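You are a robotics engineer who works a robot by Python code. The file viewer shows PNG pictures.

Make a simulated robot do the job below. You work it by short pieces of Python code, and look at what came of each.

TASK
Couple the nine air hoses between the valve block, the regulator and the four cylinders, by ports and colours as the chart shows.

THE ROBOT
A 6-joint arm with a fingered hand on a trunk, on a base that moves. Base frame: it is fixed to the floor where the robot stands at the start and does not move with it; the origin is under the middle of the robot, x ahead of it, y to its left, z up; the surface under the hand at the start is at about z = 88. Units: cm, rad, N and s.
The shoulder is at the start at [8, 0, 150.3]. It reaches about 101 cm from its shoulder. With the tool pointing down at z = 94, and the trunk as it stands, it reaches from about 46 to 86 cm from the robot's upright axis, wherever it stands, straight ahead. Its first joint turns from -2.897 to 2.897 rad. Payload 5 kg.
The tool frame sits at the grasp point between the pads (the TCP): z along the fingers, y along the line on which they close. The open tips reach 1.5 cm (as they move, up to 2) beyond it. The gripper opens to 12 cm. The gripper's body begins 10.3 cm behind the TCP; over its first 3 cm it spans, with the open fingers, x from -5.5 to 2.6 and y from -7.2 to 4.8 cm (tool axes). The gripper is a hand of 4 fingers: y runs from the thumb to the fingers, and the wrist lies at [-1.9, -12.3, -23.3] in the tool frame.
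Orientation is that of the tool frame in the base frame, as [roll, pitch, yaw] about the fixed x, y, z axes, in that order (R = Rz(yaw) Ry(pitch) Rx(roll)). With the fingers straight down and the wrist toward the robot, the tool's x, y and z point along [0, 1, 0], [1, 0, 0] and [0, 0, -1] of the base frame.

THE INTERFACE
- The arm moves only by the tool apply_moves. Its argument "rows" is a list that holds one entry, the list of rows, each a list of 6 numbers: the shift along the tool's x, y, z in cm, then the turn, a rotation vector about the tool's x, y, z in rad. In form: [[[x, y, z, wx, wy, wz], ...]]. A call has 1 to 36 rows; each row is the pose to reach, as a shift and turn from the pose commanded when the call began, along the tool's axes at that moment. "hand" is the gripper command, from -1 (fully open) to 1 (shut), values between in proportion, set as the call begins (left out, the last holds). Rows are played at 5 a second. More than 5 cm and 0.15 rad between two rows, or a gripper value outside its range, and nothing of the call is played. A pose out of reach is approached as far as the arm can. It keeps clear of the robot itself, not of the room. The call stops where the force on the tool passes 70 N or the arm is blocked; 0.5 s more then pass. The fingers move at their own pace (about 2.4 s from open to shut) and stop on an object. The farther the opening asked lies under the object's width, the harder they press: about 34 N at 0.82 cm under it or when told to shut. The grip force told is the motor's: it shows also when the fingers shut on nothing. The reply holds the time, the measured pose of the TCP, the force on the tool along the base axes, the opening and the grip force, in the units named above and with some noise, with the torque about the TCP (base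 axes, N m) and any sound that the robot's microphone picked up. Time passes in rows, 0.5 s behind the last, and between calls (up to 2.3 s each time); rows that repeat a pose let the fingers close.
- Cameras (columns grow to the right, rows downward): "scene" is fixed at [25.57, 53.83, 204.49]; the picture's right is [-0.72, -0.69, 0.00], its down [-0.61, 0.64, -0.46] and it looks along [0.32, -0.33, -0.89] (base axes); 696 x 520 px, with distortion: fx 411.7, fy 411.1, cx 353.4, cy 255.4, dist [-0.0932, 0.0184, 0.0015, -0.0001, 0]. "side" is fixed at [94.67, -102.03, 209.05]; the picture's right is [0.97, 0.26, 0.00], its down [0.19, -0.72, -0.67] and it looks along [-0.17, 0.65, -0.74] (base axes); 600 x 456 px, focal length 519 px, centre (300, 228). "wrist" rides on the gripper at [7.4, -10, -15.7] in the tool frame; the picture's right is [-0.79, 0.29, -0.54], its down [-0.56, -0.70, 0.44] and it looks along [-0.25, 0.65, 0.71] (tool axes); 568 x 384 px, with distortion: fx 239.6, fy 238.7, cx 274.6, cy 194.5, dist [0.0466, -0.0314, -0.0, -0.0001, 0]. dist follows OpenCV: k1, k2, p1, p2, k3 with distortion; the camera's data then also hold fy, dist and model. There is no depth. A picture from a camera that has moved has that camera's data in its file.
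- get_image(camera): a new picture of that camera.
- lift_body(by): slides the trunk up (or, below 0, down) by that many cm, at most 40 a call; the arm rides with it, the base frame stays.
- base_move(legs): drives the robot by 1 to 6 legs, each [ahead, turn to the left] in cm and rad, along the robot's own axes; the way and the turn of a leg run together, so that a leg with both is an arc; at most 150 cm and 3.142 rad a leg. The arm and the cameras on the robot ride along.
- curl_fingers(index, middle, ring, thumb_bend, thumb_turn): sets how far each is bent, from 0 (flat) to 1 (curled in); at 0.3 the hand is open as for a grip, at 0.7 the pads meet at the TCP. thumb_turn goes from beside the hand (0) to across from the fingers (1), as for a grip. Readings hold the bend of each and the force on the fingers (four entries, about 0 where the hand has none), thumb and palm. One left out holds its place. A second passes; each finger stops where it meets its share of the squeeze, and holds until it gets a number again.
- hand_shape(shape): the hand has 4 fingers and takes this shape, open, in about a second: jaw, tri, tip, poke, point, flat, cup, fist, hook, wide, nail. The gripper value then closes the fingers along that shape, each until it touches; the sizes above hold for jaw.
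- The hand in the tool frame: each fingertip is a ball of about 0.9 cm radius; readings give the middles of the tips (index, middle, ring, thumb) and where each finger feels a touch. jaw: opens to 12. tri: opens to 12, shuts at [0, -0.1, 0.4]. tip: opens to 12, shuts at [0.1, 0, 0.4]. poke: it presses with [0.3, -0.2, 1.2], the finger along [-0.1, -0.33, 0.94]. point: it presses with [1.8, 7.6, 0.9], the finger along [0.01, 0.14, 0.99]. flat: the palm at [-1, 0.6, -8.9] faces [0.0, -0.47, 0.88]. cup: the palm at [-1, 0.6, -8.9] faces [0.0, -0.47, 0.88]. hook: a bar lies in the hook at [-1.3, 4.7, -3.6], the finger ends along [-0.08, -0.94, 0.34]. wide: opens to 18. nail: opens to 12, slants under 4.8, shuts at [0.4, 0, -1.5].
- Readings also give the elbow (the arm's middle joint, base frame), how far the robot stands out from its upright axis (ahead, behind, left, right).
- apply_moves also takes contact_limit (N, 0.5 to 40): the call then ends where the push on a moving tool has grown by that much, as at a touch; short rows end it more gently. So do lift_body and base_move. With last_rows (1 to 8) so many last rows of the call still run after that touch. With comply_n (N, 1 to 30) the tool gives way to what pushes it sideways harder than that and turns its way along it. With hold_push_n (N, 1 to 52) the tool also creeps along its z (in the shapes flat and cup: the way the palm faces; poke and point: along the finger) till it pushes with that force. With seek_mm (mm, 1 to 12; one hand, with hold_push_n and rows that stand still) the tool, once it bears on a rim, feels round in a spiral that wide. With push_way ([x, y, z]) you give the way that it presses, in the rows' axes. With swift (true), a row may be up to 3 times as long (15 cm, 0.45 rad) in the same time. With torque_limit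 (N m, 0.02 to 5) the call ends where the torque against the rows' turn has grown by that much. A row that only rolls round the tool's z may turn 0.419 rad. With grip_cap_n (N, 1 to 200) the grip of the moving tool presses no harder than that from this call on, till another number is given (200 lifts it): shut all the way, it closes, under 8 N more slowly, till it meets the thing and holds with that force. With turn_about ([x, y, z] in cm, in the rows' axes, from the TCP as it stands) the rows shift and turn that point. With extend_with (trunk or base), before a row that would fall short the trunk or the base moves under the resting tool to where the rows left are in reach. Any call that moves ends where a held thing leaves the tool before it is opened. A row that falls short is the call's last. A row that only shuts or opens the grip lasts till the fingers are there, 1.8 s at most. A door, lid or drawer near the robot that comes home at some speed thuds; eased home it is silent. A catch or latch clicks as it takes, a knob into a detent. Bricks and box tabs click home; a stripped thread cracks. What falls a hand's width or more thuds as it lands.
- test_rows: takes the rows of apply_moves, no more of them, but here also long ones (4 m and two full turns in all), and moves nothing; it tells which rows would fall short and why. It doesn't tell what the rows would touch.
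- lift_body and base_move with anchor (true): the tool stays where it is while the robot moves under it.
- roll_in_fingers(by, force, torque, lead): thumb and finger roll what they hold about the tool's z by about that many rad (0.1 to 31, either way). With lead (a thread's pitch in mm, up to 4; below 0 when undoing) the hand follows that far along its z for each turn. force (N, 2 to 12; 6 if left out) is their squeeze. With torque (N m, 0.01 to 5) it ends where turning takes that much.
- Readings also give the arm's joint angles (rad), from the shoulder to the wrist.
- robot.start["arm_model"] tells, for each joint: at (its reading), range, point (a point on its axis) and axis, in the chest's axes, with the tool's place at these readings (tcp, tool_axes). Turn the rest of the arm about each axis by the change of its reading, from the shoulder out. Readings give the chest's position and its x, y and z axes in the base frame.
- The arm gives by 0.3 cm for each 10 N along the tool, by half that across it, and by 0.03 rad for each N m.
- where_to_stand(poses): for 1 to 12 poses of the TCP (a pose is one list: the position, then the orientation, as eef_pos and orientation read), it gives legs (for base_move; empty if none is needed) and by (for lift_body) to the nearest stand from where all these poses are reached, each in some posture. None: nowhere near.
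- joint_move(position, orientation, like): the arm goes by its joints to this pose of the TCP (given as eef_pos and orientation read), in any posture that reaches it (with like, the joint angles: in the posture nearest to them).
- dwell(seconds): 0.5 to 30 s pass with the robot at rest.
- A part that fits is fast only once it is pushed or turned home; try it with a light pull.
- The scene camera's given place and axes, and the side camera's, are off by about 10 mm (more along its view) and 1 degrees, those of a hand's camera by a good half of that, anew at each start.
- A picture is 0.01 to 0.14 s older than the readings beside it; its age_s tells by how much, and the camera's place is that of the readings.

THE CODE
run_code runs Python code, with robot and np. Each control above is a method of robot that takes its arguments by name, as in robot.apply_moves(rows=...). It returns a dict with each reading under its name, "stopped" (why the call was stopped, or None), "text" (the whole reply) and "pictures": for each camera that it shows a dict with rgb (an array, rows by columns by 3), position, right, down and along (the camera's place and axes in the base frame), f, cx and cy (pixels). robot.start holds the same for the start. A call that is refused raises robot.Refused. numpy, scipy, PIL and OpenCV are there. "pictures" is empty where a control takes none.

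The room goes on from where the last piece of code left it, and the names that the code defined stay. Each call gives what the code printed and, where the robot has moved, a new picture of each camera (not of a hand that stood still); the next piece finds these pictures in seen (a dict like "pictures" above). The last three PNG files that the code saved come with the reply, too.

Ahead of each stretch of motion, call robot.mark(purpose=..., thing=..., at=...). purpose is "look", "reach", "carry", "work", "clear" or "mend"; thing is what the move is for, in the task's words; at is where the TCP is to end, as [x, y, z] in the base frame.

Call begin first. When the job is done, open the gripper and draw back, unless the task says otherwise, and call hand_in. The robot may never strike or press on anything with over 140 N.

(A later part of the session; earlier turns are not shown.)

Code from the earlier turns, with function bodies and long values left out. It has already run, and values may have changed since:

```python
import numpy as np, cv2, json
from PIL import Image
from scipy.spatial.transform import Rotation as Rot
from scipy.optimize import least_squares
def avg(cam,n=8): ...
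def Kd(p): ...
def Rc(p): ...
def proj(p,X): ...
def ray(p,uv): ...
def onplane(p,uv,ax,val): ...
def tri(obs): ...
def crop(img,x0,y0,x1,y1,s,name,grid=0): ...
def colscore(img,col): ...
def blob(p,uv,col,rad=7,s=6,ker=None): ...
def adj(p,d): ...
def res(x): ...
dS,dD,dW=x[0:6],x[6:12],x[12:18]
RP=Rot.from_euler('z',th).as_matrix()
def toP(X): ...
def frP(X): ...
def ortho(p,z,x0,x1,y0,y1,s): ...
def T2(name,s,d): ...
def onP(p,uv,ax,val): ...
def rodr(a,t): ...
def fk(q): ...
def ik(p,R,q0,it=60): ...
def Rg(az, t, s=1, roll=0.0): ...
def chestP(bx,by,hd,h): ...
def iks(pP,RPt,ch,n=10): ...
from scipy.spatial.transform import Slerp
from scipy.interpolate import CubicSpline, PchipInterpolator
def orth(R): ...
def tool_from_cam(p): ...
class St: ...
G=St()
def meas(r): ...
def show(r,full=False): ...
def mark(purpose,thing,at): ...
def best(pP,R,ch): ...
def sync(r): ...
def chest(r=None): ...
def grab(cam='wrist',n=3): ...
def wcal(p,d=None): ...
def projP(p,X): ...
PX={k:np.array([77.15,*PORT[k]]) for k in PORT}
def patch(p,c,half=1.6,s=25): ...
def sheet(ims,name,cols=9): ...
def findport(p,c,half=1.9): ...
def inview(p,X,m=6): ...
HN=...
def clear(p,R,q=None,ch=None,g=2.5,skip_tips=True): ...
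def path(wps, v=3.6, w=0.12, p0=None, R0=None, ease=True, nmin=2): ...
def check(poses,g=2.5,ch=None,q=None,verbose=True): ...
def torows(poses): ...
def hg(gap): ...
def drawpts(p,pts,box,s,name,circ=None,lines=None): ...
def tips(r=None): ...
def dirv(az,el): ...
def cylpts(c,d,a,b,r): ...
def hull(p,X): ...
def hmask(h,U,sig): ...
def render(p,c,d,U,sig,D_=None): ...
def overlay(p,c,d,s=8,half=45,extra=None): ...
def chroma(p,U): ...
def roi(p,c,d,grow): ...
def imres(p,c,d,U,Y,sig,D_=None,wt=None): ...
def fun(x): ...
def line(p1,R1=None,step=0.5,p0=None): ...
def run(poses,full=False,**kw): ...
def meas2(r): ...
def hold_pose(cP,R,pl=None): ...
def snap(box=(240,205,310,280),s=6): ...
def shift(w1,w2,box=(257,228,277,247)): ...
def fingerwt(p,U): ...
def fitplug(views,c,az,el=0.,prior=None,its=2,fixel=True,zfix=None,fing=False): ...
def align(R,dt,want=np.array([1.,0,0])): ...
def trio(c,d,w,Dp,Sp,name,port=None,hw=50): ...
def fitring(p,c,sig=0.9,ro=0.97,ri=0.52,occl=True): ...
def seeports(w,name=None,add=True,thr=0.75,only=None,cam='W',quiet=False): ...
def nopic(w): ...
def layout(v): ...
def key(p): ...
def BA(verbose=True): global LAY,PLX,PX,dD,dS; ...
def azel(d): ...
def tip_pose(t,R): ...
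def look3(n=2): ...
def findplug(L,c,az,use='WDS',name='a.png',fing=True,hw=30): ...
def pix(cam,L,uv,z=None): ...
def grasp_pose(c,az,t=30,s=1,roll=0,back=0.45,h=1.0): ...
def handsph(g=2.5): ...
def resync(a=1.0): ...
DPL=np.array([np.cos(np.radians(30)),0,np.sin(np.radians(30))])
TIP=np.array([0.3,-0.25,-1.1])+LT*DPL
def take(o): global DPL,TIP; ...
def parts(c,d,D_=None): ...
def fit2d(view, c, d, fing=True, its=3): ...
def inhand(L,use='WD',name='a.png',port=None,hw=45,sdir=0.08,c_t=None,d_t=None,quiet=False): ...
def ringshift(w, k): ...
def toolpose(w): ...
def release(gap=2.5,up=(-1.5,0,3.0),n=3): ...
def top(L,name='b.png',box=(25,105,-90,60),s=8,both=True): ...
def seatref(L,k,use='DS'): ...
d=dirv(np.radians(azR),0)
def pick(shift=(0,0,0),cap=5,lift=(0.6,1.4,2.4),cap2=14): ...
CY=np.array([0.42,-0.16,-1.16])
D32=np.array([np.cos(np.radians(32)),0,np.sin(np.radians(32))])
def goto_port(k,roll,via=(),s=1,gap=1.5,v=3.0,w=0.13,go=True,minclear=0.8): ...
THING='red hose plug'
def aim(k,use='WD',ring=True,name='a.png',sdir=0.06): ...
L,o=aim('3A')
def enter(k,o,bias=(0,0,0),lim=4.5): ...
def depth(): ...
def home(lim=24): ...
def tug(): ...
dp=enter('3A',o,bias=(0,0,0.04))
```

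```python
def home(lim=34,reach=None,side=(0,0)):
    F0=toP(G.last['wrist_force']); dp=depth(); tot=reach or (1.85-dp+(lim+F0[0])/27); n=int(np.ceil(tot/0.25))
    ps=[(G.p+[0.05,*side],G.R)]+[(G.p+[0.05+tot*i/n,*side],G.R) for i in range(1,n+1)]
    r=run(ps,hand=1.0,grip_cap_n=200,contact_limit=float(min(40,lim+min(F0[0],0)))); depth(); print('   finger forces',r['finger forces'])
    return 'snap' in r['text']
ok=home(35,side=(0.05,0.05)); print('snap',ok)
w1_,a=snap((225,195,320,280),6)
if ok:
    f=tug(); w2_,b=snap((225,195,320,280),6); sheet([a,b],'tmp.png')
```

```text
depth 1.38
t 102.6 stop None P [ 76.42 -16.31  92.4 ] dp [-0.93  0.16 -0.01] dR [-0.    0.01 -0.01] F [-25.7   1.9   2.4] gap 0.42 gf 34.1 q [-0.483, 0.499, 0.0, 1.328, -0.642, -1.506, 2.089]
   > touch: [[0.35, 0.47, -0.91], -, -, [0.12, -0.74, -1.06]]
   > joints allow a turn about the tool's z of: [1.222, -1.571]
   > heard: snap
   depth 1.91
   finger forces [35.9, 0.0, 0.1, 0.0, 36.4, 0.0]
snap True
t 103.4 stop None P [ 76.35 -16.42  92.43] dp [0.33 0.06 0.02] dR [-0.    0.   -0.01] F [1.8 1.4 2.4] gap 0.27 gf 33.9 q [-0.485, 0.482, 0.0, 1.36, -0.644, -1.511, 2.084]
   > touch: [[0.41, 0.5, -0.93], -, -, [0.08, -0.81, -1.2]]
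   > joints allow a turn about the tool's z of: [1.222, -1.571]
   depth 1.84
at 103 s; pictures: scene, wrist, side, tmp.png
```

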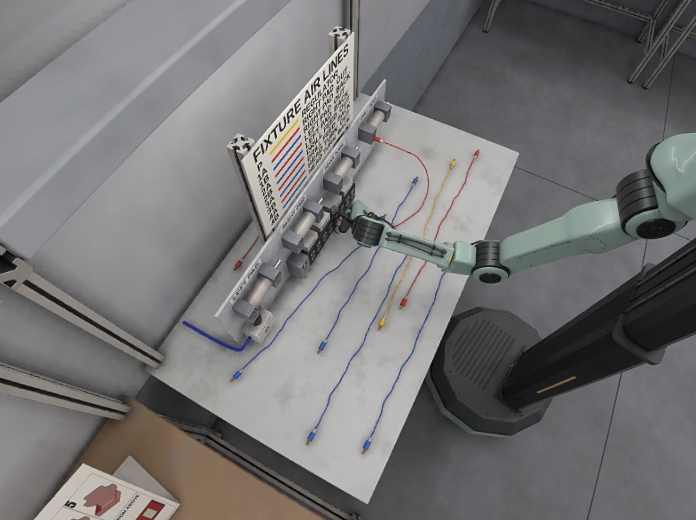

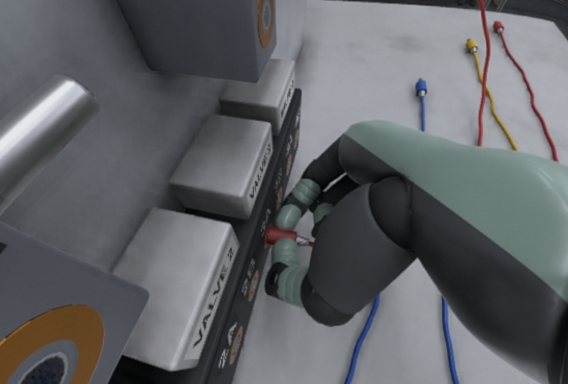

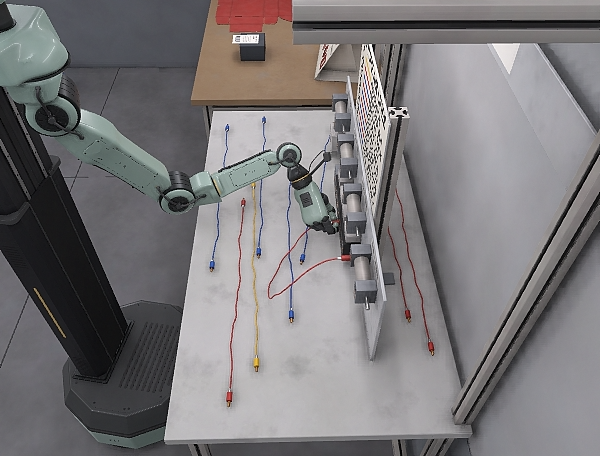

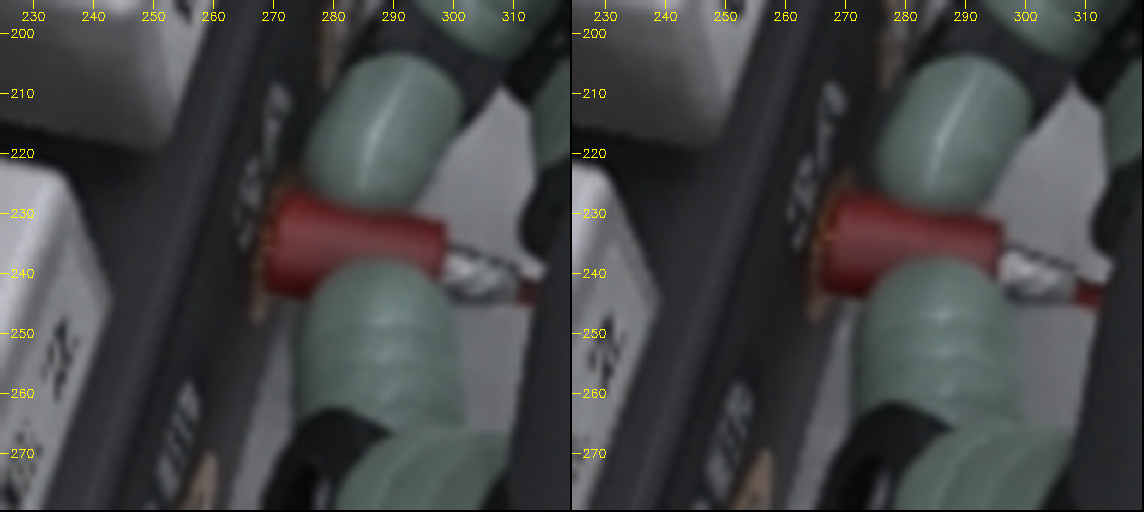

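```python
def tug(f=5.5):
    F=toP(G.last['wrist_force'])[0]; dx=(F-f)/20.5
    r=run([(G.p+[dx*0.55,0,0],G.R),(G.p+[dx,0,0],G.R),(G.p+[dx,0,0],G.R)]); depth()
    return toP(r['wrist_force'])[0]
def letgo(gap=2.5):
    F=toP(G.last['wrist_force'])[0]
    mark('clear',THING,G.p+[-4,0,5])
    return run([(G.p+[F/30,0,0],G.R)]*2,hand=hg(gap))
def upvec():
    d=G.R@DPL; y=G.R[:,1]; u=np.cross(d,y); return u*np.sign(u[2])/np.linalg.norm(u)
r=run([(G.p+[-0.22,0,0],G.R)]*2); depth()
letgo(2.6)
L=look3(); print(pix('D',L,blob(L[1],(303,259),'B')))
cB,azB=findplug(L,pix('D',L,blob(L[1],(303,259),'B')),-100,'D','a.png')
```

```text
t 103.9 stop None P [ 76.14 -16.27  92.45] dp [0.33 0.2  0.04] dR [-0.    0.   -0.01] F [5.2 0.9 1.3] gap 0.28 gf 33.9 q [-0.485, 0.482, 0.0, 1.361, -0.644, -1.513, 2.082]
   > touch: [[0.49, 0.53, -0.92], -, -, [0.21, -0.81, -1.21]]
   > joints allow a turn about the tool's z of: [1.222, -1.571]
   depth 1.63
t 104.8 stop None P [ 76.13 -16.41  92.46] dp [0.15 0.07 0.05] dR [-0.    0.   -0.01] F [0.2 0.4 0.9] gap 0.7 gf 0.0 q [-0.485, 0.48, 0.0, 1.365, -0.642, -1.513, 2.08]
   > touch: [[0.3, 0.52, -1.13], -, -, [-0.11, -0.84, -1.43]]
   > joints allow a turn about the tool's z of: [1.222, -1.571]
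[ 65.67 -26.16  88.72]
D [ 65.66 -26.57] -101.4 | all [ 65.66 -26.57] -101.4
at 105 s; pictures: scene, wrist, side, a.png
```

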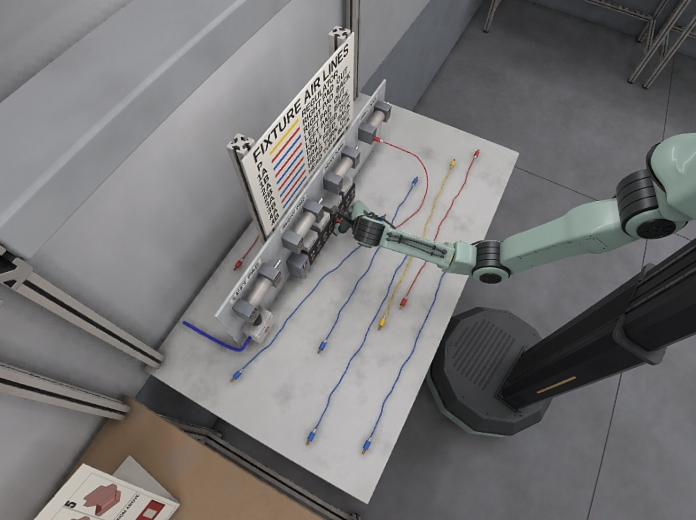

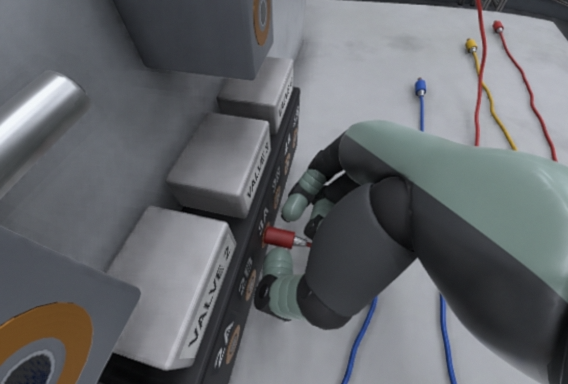

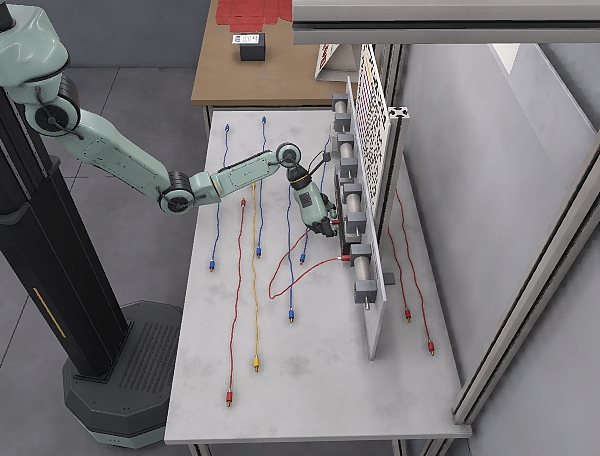

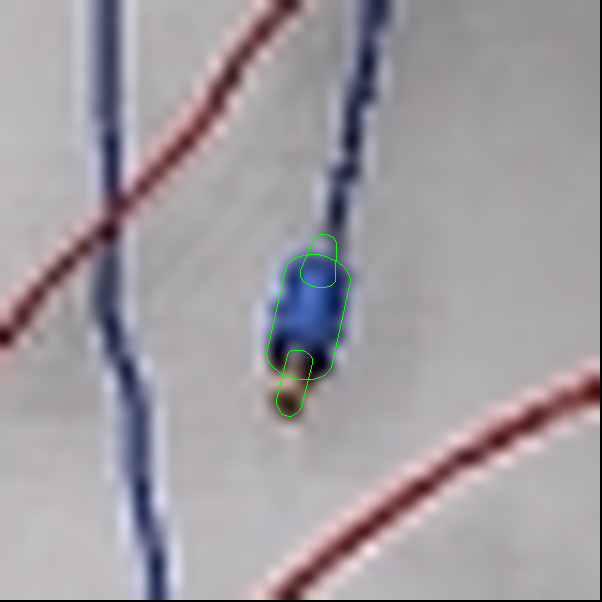

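```python
THING='blue hose plug'; resync(0.6)
tgt,Rgr=grasp_pose(cB,azB,t=40,s=-1,back=0.65,h=1.1)
u=upvec()
ps=path([(G.p+2.6*u+[-1.0,0,0],G.R),(np.array([68,-20,100]),Rg(40,12,1)),(tgt+[0,0,5],Rgr)],v=3.0,w=0.14); e,wst,qs=check(ps,2.6); print(clear(tgt,Rgr,g=2.4))
mark('reach',THING,tgt)
if e<0.3 and wst[0]>0.3: r=run(ps,hand=hg(2.4)); resync(0.6)
L=look3(); cB,azB=findplug(L,cB,azB,'W','a.png',hw=50)
seatref(L,'3A','D')
```

```text
rows 18 ikerr 0.02 clear (0.9, 'tIP', 'valve', 0) maxdq 0.18 qmin [-0.48  0.32  1.36 -0.81 -1.71  0.08] qmax [-0.37  0.48  1.85 -0.48 -1.49  2.08]
(0.3, 'tIP', 'table')
t 109.5 stop None P [ 65.58 -27.15  93.16] dp [ 0.08  0.07 -0.11] dR [ 0. -0. -0.] F [-0.3  0.4 -0.3] gap 2.32 gf 0.0 q [-0.429, 0.318, 0.0, 1.614, -0.81, -1.489, 0.084]
   > joints allow a turn about the tool's z of: [1.571, -1.92]
W [ 65.58 -26.5 ] -100.5 | all [ 65.58 -26.5 ] -100.5
3A D [ 0.07 -0.04 -0.03] |
at 110 s; pictures: scene, wrist, side, a.png
```

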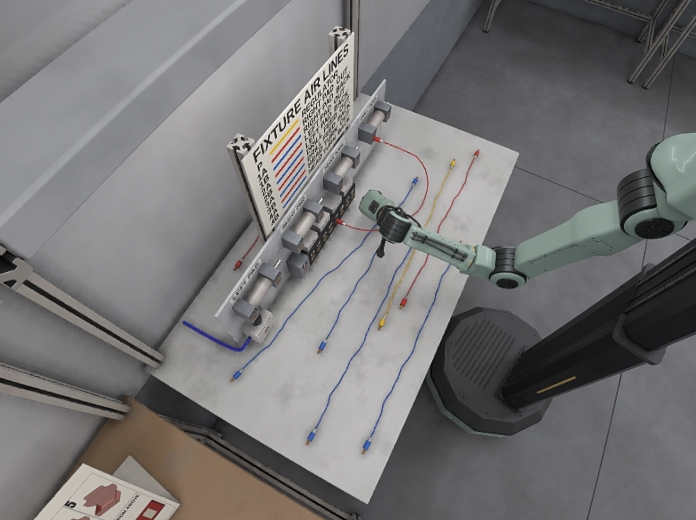

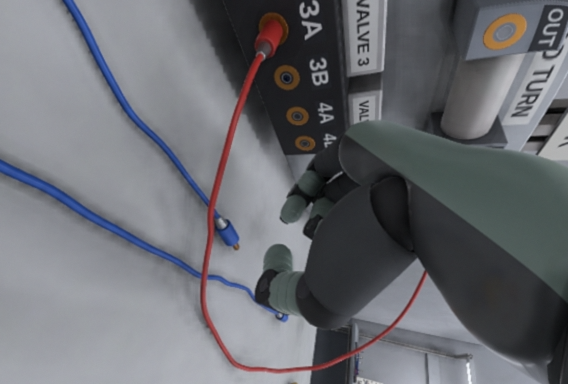

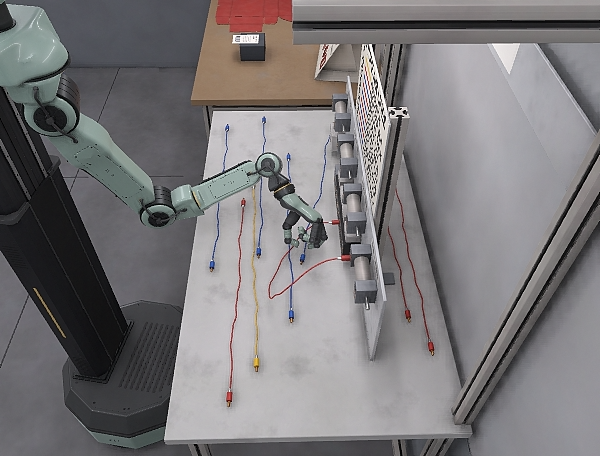

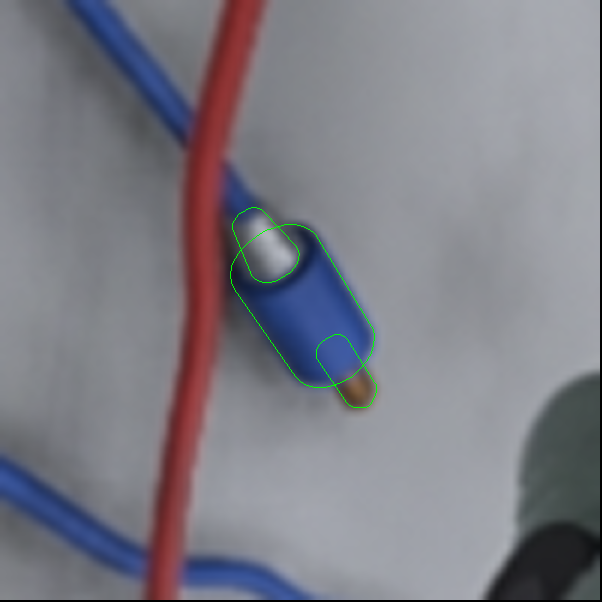

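```python
def hosemask(img,col):
    f=img.astype(np.float32); R_,G_,B_=f[...,0],f[...,1],f[...,2]; s=f.sum(-1)+40
    if col=='R': return ((R_-G_)/s>0.05)&((G_-B_)<0.5*(R_-G_))
    if col=='B': return ((B_-R_)/s>0.085)&((B_-G_)/s>0.04)
    return ((G_-B_)/s>0.05)&((R_-B_)/s>0.07)&(R_-G_<G_-B_)
def trace(L,col,init,fix=(True,True),Lh=62.5,use='WDS',name=None,n=24):
    V={'W':wcal(L[0]),'D':adj(L[1],dD),'S':adj(L[2],dS)}; V={k:V[k] for k in use}
    from scipy.ndimage import map_coordinates
    DT={}
    for k,p in V.items():
        m=hosemask(p['rgb'],col).astype(np.uint8); DT[k]=cv2.GaussianBlur(cv2.distanceTransform(1-m,cv2.DIST_L2,5)-cv2.distanceTransform(m,cv2.DIST_L2,5).clip(0,3)*0.5+1.5,(0,0),0.8)
    init=np.array(init,float); s=np.r_[0,np.cumsum(np.linalg.norm(np.diff(init,axis=0),axis=1))]; X=CubicSpline(s,init)(np.linspace(0,s[-1],n))
    for sc in (12,5,2.5):
        vis={k:np.array([inview(p,x_,2) for x_ in X]) for k,p in V.items()}
        def fun(v):
            Y=v.reshape(-1,3); r=[]
            for k,p in V.items():
                if not vis[k].any(): continue
                uv=projP(p,Y[vis[k]]); dd=map_coordinates(DT[k],[uv[:,1],uv[:,0]],order=1,mode='nearest')/(2.5 if k=='W' else 1); r.append(sc*np.sqrt(np.log1p((dd/sc)**2)))
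            seg=np.linalg.norm(np.diff(Y,axis=0),axis=1); r+=[(seg-Lh/(n-1))*6,np.diff(Y,2,axis=0).ravel()*2.0,np.minimum(Y[:,2]-88.3,0)*10]
            if fix[0]: r.append((Y[:2]-X[:2]*[[1],[0]]-Y[:2]*[[0],[1]]).ravel()*20)
            if fix[1]: r.append((Y[-1]-X[-1])*20)
            return np.concatenate(r)
        X=least_squares(fun,X.ravel(),max_nfev=25).x.reshape(-1,3)
    if name:
        ims=[]
        for k,p in V.items():
            im=p['rgb'].copy()
            for x_,u in zip(X,projP(p,X)):
                if inview(p,x_,2): cv2.circle(im,(int(round(u[0])),int(round(u[1]))),2,(0,255,0),1)
            ims.append(im)
        sheet(ims,name)
    return X
def rear(k): return PX[k]-[3.2,0,0]
HOSE={}
HOSE['3A']=trace(L,'R',[rear('3A'),(64,-18,92.5),(58,-28,90),(56,-38,91),(59,-43,100),(66,-42,106),rear('DFo')],name='a.png'); print(HOSE['3A'].round(1))
def hoseclear(p,R,g=2.4,hoses=None):
    H=handsph(g); C=H[:,:3]@R.T+p; out=[]
    for k,X in (hoses or HOSE).items():
        Xs=CubicSpline(np.arange(len(X)),X)(np.linspace(0,len(X)-1,120)); d=np.linalg.norm(C[:,None]-Xs[None],axis=2)-H[:,3:4]-0.17; i,j=np.unravel_index(d.argmin(),d.shape); out.append((round(float(d[i,j]),1),k,HN[i],Xs[j].round(0).tolist()))
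    return sorted(out)[:3]
tgt,Rgr=grasp_pose(cB,azB,t=40,s=-1,back=0.65,h=1.1); print(hoseclear(tgt,Rgr))
```

```text
[[ 73.9 -16.5  93.5]
 [ 71.6 -16.4  93.7]
 [ 69.2 -16.9  93.4]
 [ 67.3 -18.1  92.6]
 [ 65.6 -19.6  91.7]
 [ 64.2 -21.4  90.7]
 [ 62.6 -23.3  89.9]
 [ 60.9 -25.3  89.3]
 [ 59.3 -27.6  88.8]
 [ 58.3 -30.1  88.5]
 [ 57.3 -32.6  88.5]
 [ 56.3 -35.2  88.8]
 [ 55.9 -37.8  89.6]
 [ 56.  -40.4  90.7]
 [ 56.4 -42.6  92.3]
 [ 57.2 -44.3  94.3]
 [ 58.5 -45.3  96.6]
 [ 60.1 -45.7  98.9]
 [ 61.8 -45.6 101. ]
 [ 63.8 -45.1 103. ]
 [ 66.  -44.2 104.5]
 [ 68.3 -43.2 105.7]
 [ 70.9 -42.4 106.7]
 [ 73.7 -41.9 107.3]]
[(-1.1, '3A', 'tIP', [61.0, -25.0, 89.0])]
at 110 s; pictures: none, as the robot has not moved
```

```python
tgt,Rgr=grasp_pose(cB,azB,t=40,s=-1,roll=-2,back=0.65,h=1.1); d=dirv(np.radians(azB),0)
ps=path([(tgt+1.3*d+[0,0,1.6],Rgr),(tgt+1.2*d+[0,0,0.55],Rgr)],v=2.0)+[(tgt+s_*d+[0,0,0.4],Rgr) for s_ in (0.8,0.4,0)]
check(ps,2.4)
r=run(ps,contact_limit=5)
L=look3(); c2,az2=findplug(L,cB,azB,'W','a.png',hw=50); tp=tips(); print('tips',tp[[0,3]],'mid-plug',(tp[0]+tp[3])/2-c2)
u_=projP(adj(L[1],dD),cB)[0]; crop(L[1]['rgb'],int(u_[0])-28,int(u_[1])-28,int(u_[0])+28,int(u_[1])+22,12,'b.png',10)
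```

```text
rows 8 ikerr 0.02 clear (0.6, 'iDIP', 'table', 5) maxdq 0.03 qmin [-0.43  0.29  1.52 -0.81 -1.49  0.07] qmax [-0.4   0.32  1.61 -0.78 -1.41  0.13]
t 112.3 stop None P [ 65.45 -27.16  88.61] dp [ 0.04 -0.02 -0.07] dR [-0.01  0.   -0.01] F [-0.4 -0.7 -0.1] gap 2.32 gf 0.1 q [-0.426, 0.304, 0.0, 1.511, -0.801, -1.419, 0.133]
   > joints allow a turn about the tool's z of: [1.396, -2.094]
W [ 65.77 -26.68] -90.6 | all [ 65.77 -26.68] -90.6
tips [[ 67.71 -26.32  89.4 ]
 [ 63.56 -25.53  89.7 ]] mid-plug [-0.13  0.76  0.83]
at 112 s; pictures: scene, wrist, side, a.png, b.png
```

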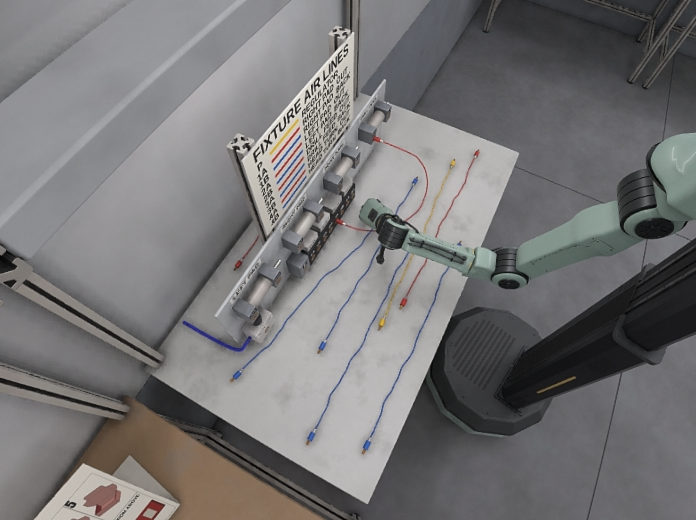

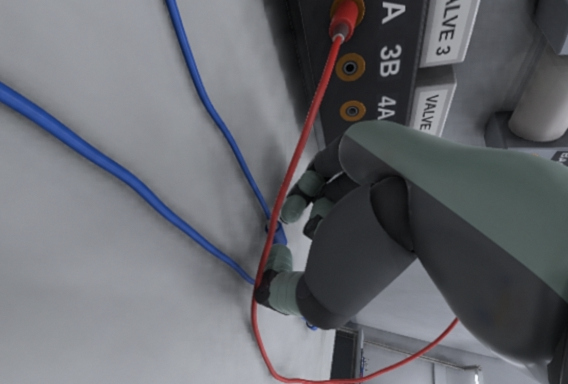

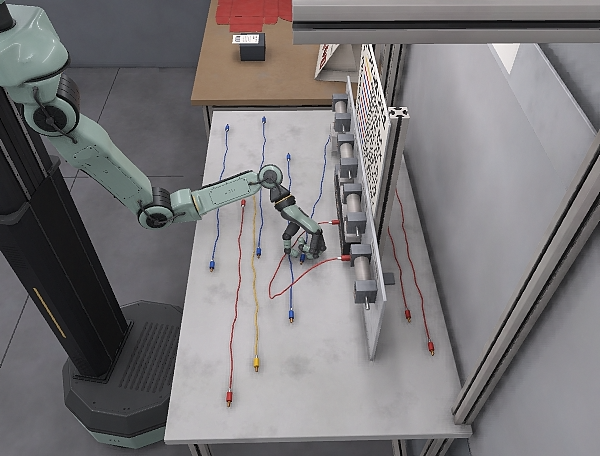

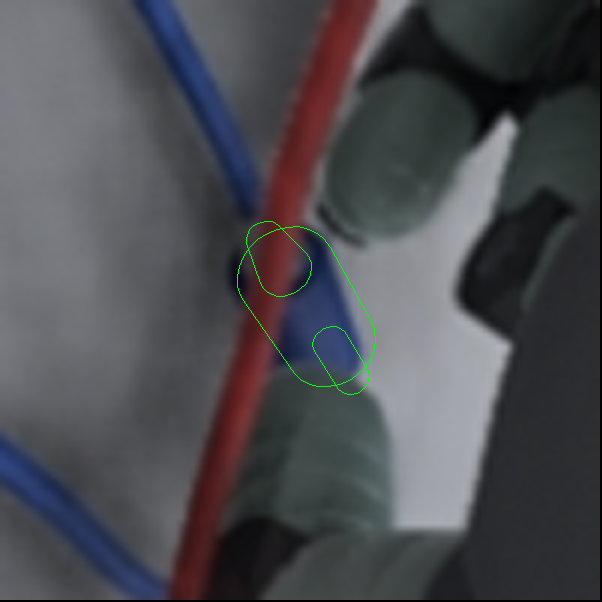

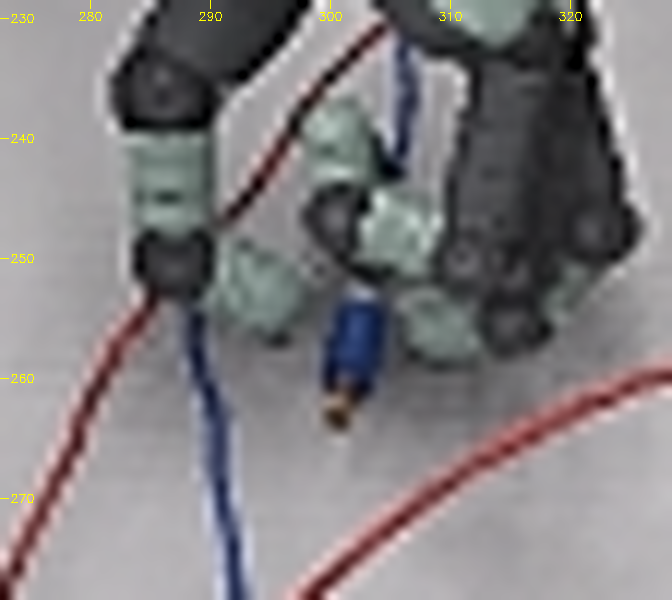

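```python
down=[float(v) for v in G.R.T@np.array([0,0,-1.])]; R=G.R.copy()
r=run([(G.p+[0,0,-0.2],R)]*7,hold_push_n=4,push_way=down,full=True); G.R=R; print(tips()[[0,3]])
L=look3(); a=crop(L[1]['rgb'],int(u_[0])-28,int(u_[1])-28,int(u_[0])+28,int(u_[1])+22,12,'b.png',10); b=crop(L[0]['rgb'],230,190,330,310,5,'b.png',10); sheet([a,b],'b.png')
```

```text
t 113.9 stop None P [ 65.41 -27.04  88.16] dp [0. 0. 0.] dR [0. 0. 0.] F [-0.4  0.7  4.4] gap 2.37 gf 0.1 q [-0.426, 0.302, 0.0, 1.497, -0.803, -1.405, 0.147]
t: 113.9
eef_pos: [70.42, -7.1, 88.16]
orientation: [-3.101, 0.701, 1.702]
wrist_force: [-0.6, 0.5, 4.4]
mean force: [-0.45, -0.49, 2.9]
moment: [0.03, -0.04, 0.02]
finger_gap: 2.37
finger_force: 0.1
shape: nail
bend: [0.72, 0.93, 0.95, 0.48, 1.0]
finger forces: [3.7, 0.0, 0.1, 0.0, 0.0, 0.0]
fingertips: [[0.4, 2.04, -1.47], [-1.19, -0.38, -5.47], [-3.3, -0.79, -6.59], [0.29, -2.2, -1.58]]
touch: [[0.78, 1.59, -0.6], -, -, -]
joint angles: [-0.426, 0.302, 0.0, 1.497, -0.803, -1.405, 0.147]
elbow: [28.19, -12.36, 103.65]
joints allow a turn about the tool's z of: [1.222, -2.094]
trunk travel left (down, up): [-69.3, 14.7]
robot x, y, heading: [6.65, -21.01, 0.108]
stands out: [72.3, 29.6, 33.8, 33.8]
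chest position: [6.49, -20.92, 141.35]
chest axes: [[0.9945, 0.1051, 0.0004], [-0.1051, 0.9945, 0.0], [-0.0004, -0.0001, 1.0]]
[[ 67.67 -26.19  88.96]
 [ 63.51 -25.42  89.25]]
at 114 s; pictures: scene, wrist, side, b.png
```

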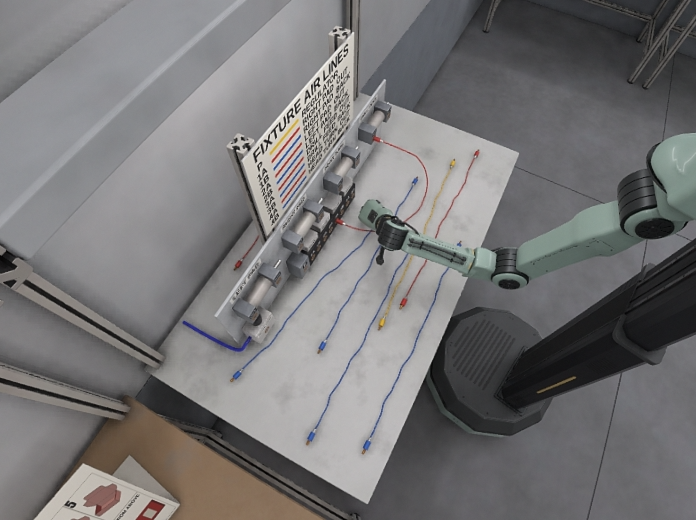

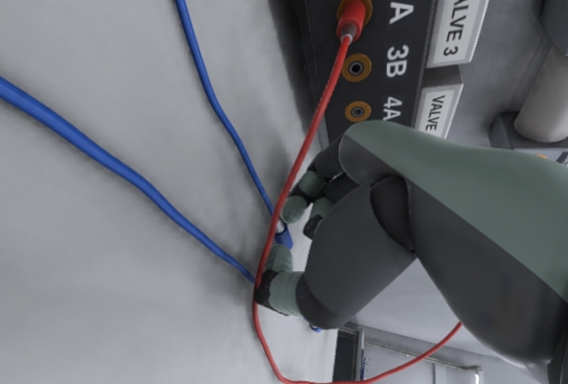

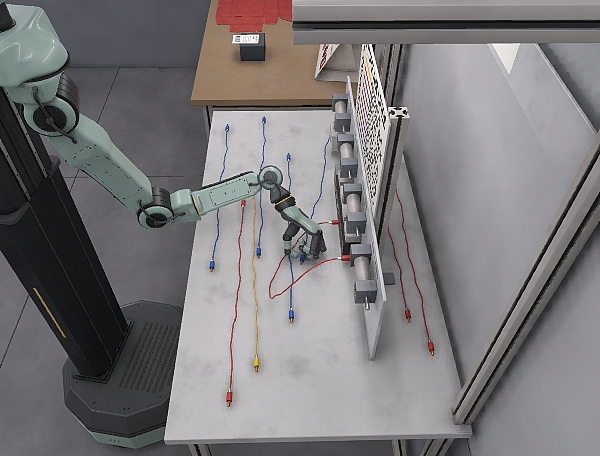

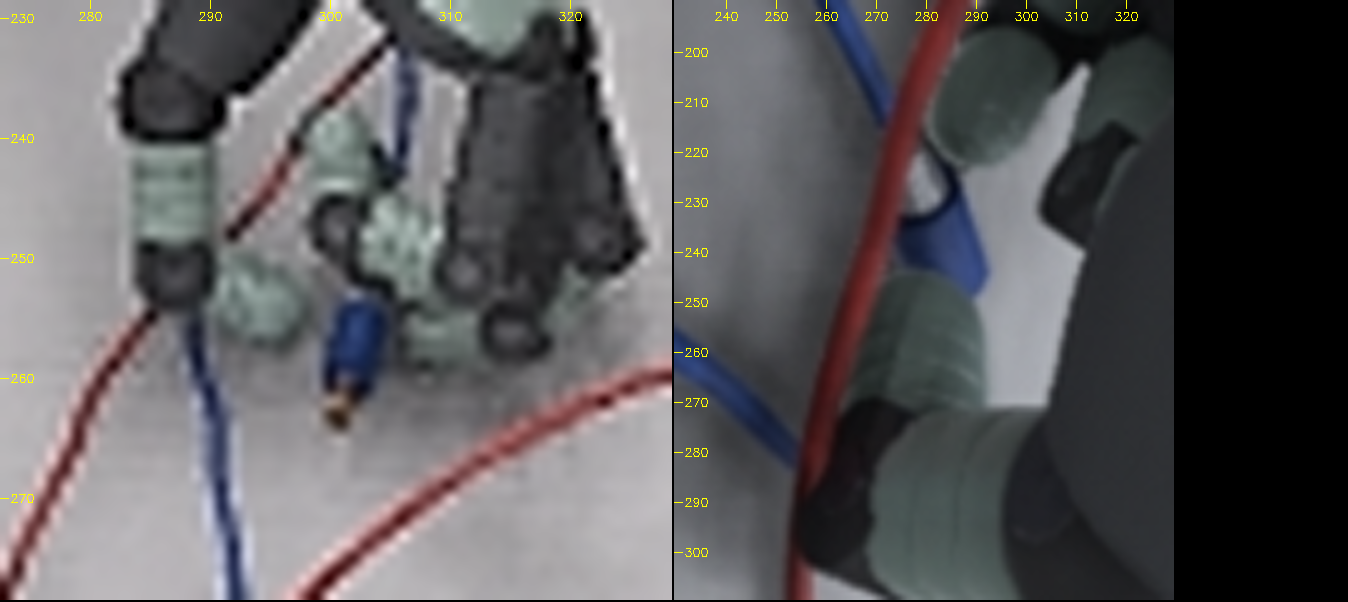

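```python
piv=tips()[0]; Rr=rodr(d,np.radians(3)); R=Rr@G.R; p=piv+Rr@(G.p-piv)
down=[float(v) for v in G.R.T@np.array([0,0,-1.])]
r=run([(p,R)]*7,hand=1.0,grip_cap_n=5,hold_push_n=3,push_way=down,full=True); G.R=R
r=run([(G.p+[0,0,h],R) for h in (0.5,1.1,1.8,2.5,2.5,2.5)],hand=1.0,grip_cap_n=14,full=True); resync(1.0); G.R=R
def Dt(t,s=1): return np.array([s*np.cos(np.radians(t)),0,np.sin(np.radians(t))])
CY1=np.array([0.42,-0.2,-1.16]); CY2=np.array([0.62,-0.2,-1.2]); CY=CY2
L=look3(); o=inhand(L,'WD','a.png',c_t=CY+0.6*Dt(40,-1),d_t=Dt(40,-1))
```

```text
t 115.8 stop None P [ 65.46 -27.31  88.25] dp [0. 0. 0.] dR [0. 0. 0.] F [0.8 0.6 4.6] gap 0.74 gf 5.4 q [-0.433, 0.279, 0.0, 1.515, -0.831, -1.37, 0.187]
t: 115.8
eef_pos: [70.55, -7.34, 88.25]
orientation: [3.117, 0.697, 1.66]
wrist_force: [0.6, 0.8, 4.6]
mean force: [1.02, 0.2, 3.84]
moment: [0.07, 0.01, -0.01]
finger_gap: 0.74
finger_force: 5.4
shape: nail
bend: [0.74, 0.99, 1.0, 0.48, 1.0]
finger forces: [8.9, 0.0, 0.0, 0.0, 5.0, 0.1]
fingertips: [[0.5, 1.11, -1.43], [-1.2, -0.38, -6.57], [-3.24, -0.69, -7.44], [0.34, -1.6, -1.7]]
touch: [[0.65, 0.56, -0.92], -, -, [0.32, -0.88, -1.09]]
joint angles: [-0.433, 0.279, 0.0, 1.515, -0.831, -1.37, 0.187]
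elbow: [27.24, -12.56, 103.11]
joints allow a turn about the tool's z of: [1.396, -2.269]
trunk travel left (down, up): [-69.3, 14.7]
robot x, y, heading: [6.65, -21.01, 0.108]
stands out: [71.5, 29.6, 33.8, 33.8]
chest position: [6.51, -20.92, 141.35]
chest axes: [[0.9945, 0.1051, 0.0003], [-0.1051, 0.9945, 0.0001], [-0.0003, -0.0001, 1.0]]
t 117.2 stop None P [ 65.46 -27.05  90.53] dp [-0.    0.26 -0.22] dR [-0.    0.   -0.01] F [-0.4 -0.2  0. ] gap 0.59 gf 6.7 q [-0.435, 0.286, 0.0, 1.574, -0.822, -1.419, 0.136]
t: 117.2
eef_pos: [70.47, -7.09, 90.53]
orientation: [3.122, 0.699, 1.661]
wrist_force: [-0.3, -0.3, 0.0]
mean force: [0.2, 0.02, -0.24]
moment: [0.0, -0.02, -0.02]
finger_gap: 0.59
finger_force: 6.7
shape: nail
bend: [0.74, 1.0, 1.0, 0.48, 1.0]
finger forces: [6.5, 0.0, 0.1, 0.1, 6.2, 0.0]
fingertips: [[0.5, 1.11, -1.43], [-1.18, -0.33, -6.9], [-3.29, -0.53, -7.83], [0.28, -1.63, -1.65]]
touch: [[0.28, 0.54, -0.98], -, -, [0.31, -0.91, -1.06]]
joint angles: [-0.435, 0.286, 0.0, 1.574, -0.822, -1.419, 0.136]
elbow: [27.72, -12.1, 103.22]
joints allow a turn about the tool's z of: [1.396, -2.443]
trunk travel left (down, up): [-69.3, 14.7]
robot x, y, heading: [6.65, -21.01, 0.108]
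stands out: [71.3, 29.6, 33.8, 33.8]
chest position: [6.55, -20.9, 141.35]
chest axes: [[0.9945, 0.1051, -0.0001], [-0.1051, 0.9945, -0.0001], [0.0, 0.0001, 1.0]]
WD az,el [-100.3    1.1] tip [ 64.88 -28.98  91.06] tool c [ 0.03 -0.21 -0.7 ] res 1.0
at 117 s; pictures: scene, wrist, side, a.png
```

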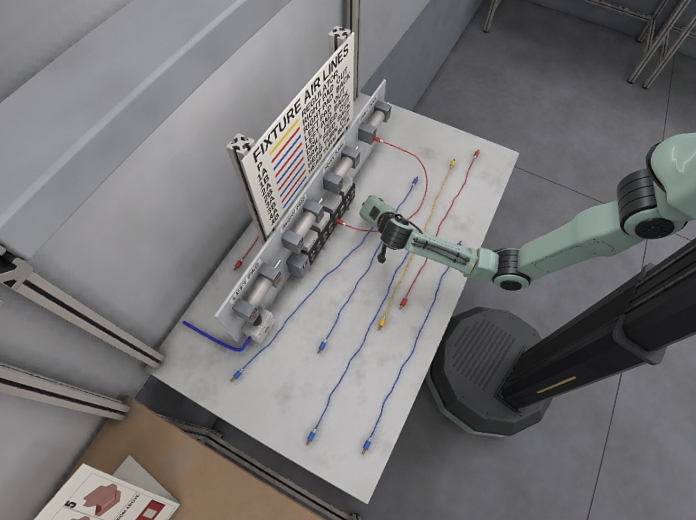

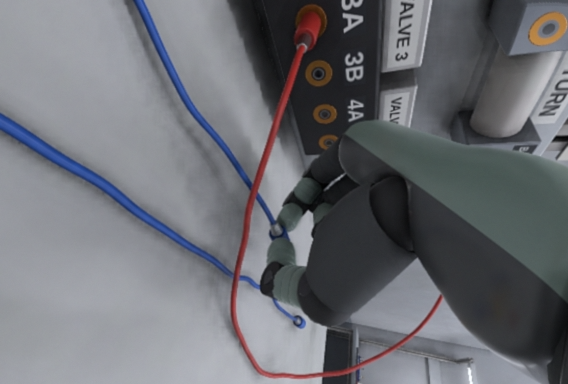

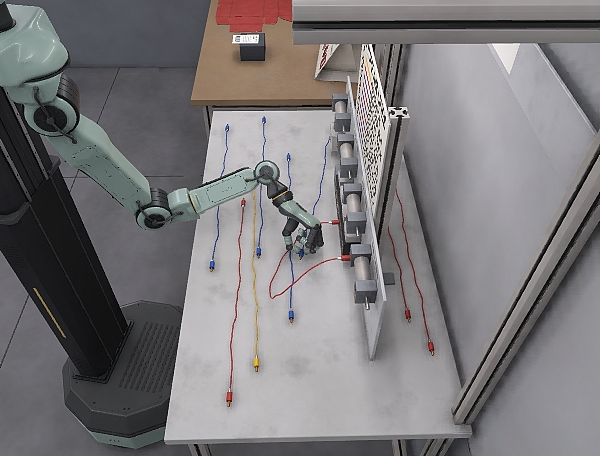

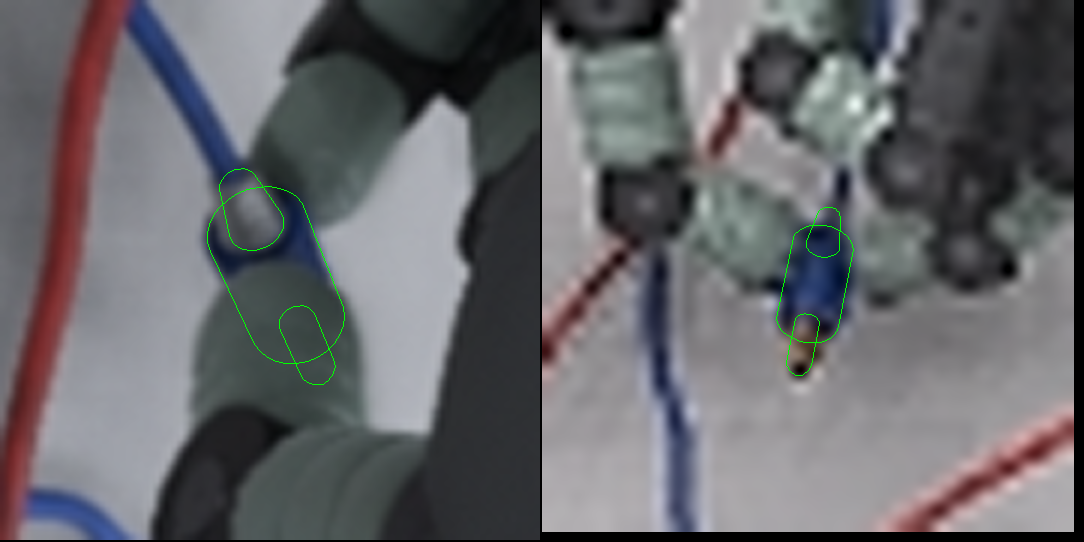

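```python
take(o)
r=goto_port('DFb',0,s=-1,via=[(np.array([62,-29.5,99]),Rg(-98,40,-1)),(np.array([56,-42,108]),Rg(-70,40,-1)),(np.array([60,-52.5,109]),Rg(-25,40,-1))],v=2.8,w=0.12,gap=2.0)
L=look3(); inhand(L,'WD',None,PX['DFb'],sdir=0.06); inhand(L,'DS',None,PX['DFb'],sdir=0.06); o=inhand(L,'WDS','a.png',PX['DFb'],hw=60,sdir=0.06)
```

```text
TIP [-1.87 -0.18  0.84] DPL [-0.78  0.01  0.63] t 38.9
rows 24 ikerr 0.01 clear (3.3, 'tIP', 'table', 0) maxdq 0.19 qmin [-0.43  0.15  1.08 -0.82 -1.84 -2.19] qmax [ 0.6   0.86  2.36  0.95 -1.42  0.14]
final clearance (1.0, 'mDIP', 'cylDF')
rows 1 ikerr 0.01 clear (0.3, 'mDIP', 'cylDF', 0) maxdq 0.24 qmin [ 0.45  0.86  0.85  0.9  -1.77 -2.27] qmax [ 0.49  0.97  1.08  0.93 -1.67 -2.19]
t 122.5 stop None P [ 73.1  -52.81 106.86] dp [-0.01  0.03  0.05] dR [ 0. -0. -0.] F [0.2 0.6 0.2] gap 0.5 gf 6.8 q [0.492, 0.853, 0.0, 1.087, 0.932, -1.773, -2.19]
   > touch: [[0.22, 0.6, -0.89], -, -, [0.14, -0.9, -0.85]]
   > joints allow a turn about the tool's z of: [4.363, -0.698]
WD az,el [-0.6 -0.7] tip [ 74.96 -53.15 107.26] tool c [ 0.14 -0.25 -0.67] res 0.9 ('tip-port', array([-2.13, -0.11, -0.08]))
DS az,el [-1.2 -0.2] tip [ 74.97 -53.16 107.38] tool c [ 0.07 -0.24 -0.75] res 0.9 ('tip-port', array([-2.12, -0.12,  0.05]))
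WDS az,el [-0.7 -0.7] tip [ 74.97 -53.15 107.26] tool c [ 0.14 -0.25 -0.67] res 0.9 ('tip-port', array([-2.12, -0.11, -0.07]))
at 122 s; pictures: scene, wrist, side
```

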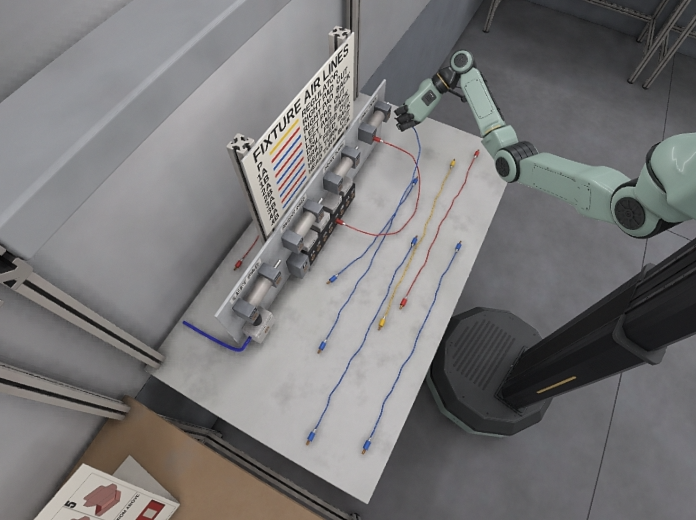

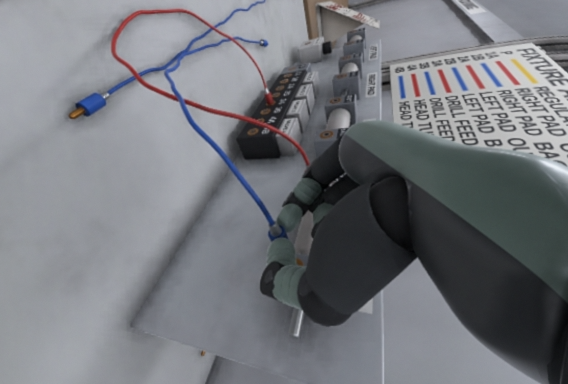

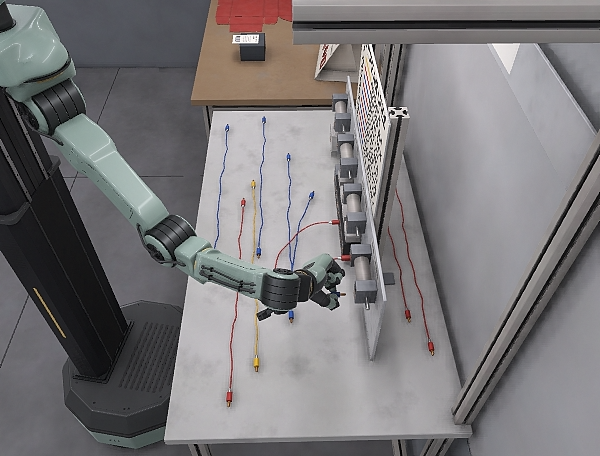

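View /workdir/runs/start0/a.png

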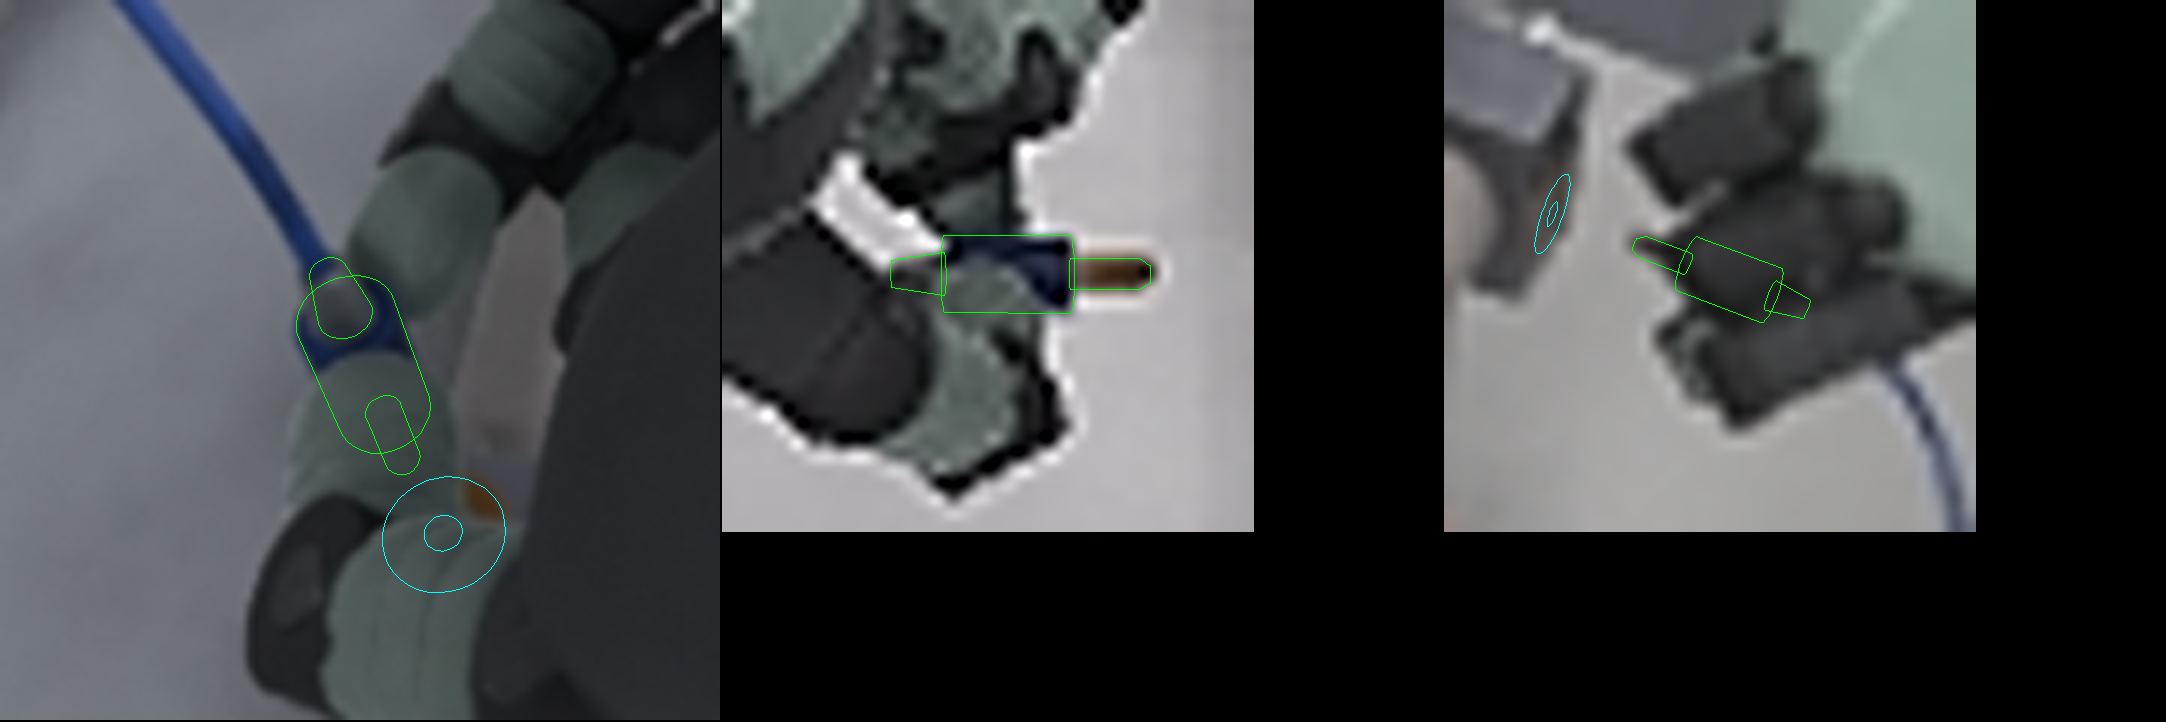

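```python
_sheet=sheet
def sheet(ims,name,cols=9):
    h=max(i.shape[0] for i in ims); rows=[ims[i:i+cols] for i in range(0,len(ims),cols)]
    R_=[np.hstack([np.pad(m,((0,h-m.shape[0]+2),(0,2),(0,0))) for m in r_]) for r_ in rows]; w=max(r_.shape[1] for r_ in R_)
    o=np.vstack([np.pad(r_,((0,0),(0,w-r_.shape[1]),(0,0))) for r_ in R_])
    if o.shape[1]>1900: o=cv2.resize(o,None,fx=1900/o.shape[1],fy=1900/o.shape[1],interpolation=cv2.INTER_AREA)
    Image.fromarray(o).save(name)
def sidecrop(k,half=22,s=10,Dp=None):
    Dp=Dp or grab('side',1); u=projP(adj(Dp,dD),PX[k]-[1,0,0])[0]; return crop(Dp['rgb'],int(u[0])-half,int(u[1])-half,int(u[0])+half,int(u[1])+half,s,'tmp.png')
def couple(k,o,bias=(0,0,0),lim=33):
    dp=enter(k,o,bias); ok=False
    if dp>0.25:
        ok=home(lim); print('SNAP',ok)
        if ok: f=tug(); print('pull',round(f,1))
    w_,a=snap((225,190,325,290),5); sheet([a,sidecrop(k)],'tmp.png')
    return ok
ok=couple('DFb',o,bias=(0,0,-0.02))
```

```text
TIP [-1.73 -0.25  0.9 ] DPL [-0.77 -0.    0.64] t 39.8
t 124.9 stop stopped in row 10: the held thing left the tool; the commanded pose is now the measured one P [ 75.71 -52.97 107.07] dp [0. 0. 0.] dR [0. 0. 0.] F [0.1 0.2 0.4] gap 0.0 gf 6.6 q [0.469, 0.918, 0.0, 0.958, 0.923, -1.717, -2.246]
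   > joints allow a turn about the tool's z of: [4.887, -0.873]
   > heard: thud
   > stopped in row 10: the held thing left the tool; the commanded pose is now the measured one
   depth 0.48
   depth 0.48
t 127.8 stop None P [ 77.35 -52.86 107.16] dp [-1.    0.11  0.09] dR [ 0.01  0.   -0.  ] F [-18.3   2.1  -1.7] gap 0.0 gf 34.2 q [0.452, 0.981, 0.0, 0.822, 0.913, -1.662, -2.285]
   > joints allow a turn about the tool's z of: [4.887, -0.873]
   depth 2.12
   finger forces [0.0, 0.1, 0.1, 0.0, 0.0, 0.0]
SNAP False
at 128 s; pictures: scene, wrist, side, tmp.png
```

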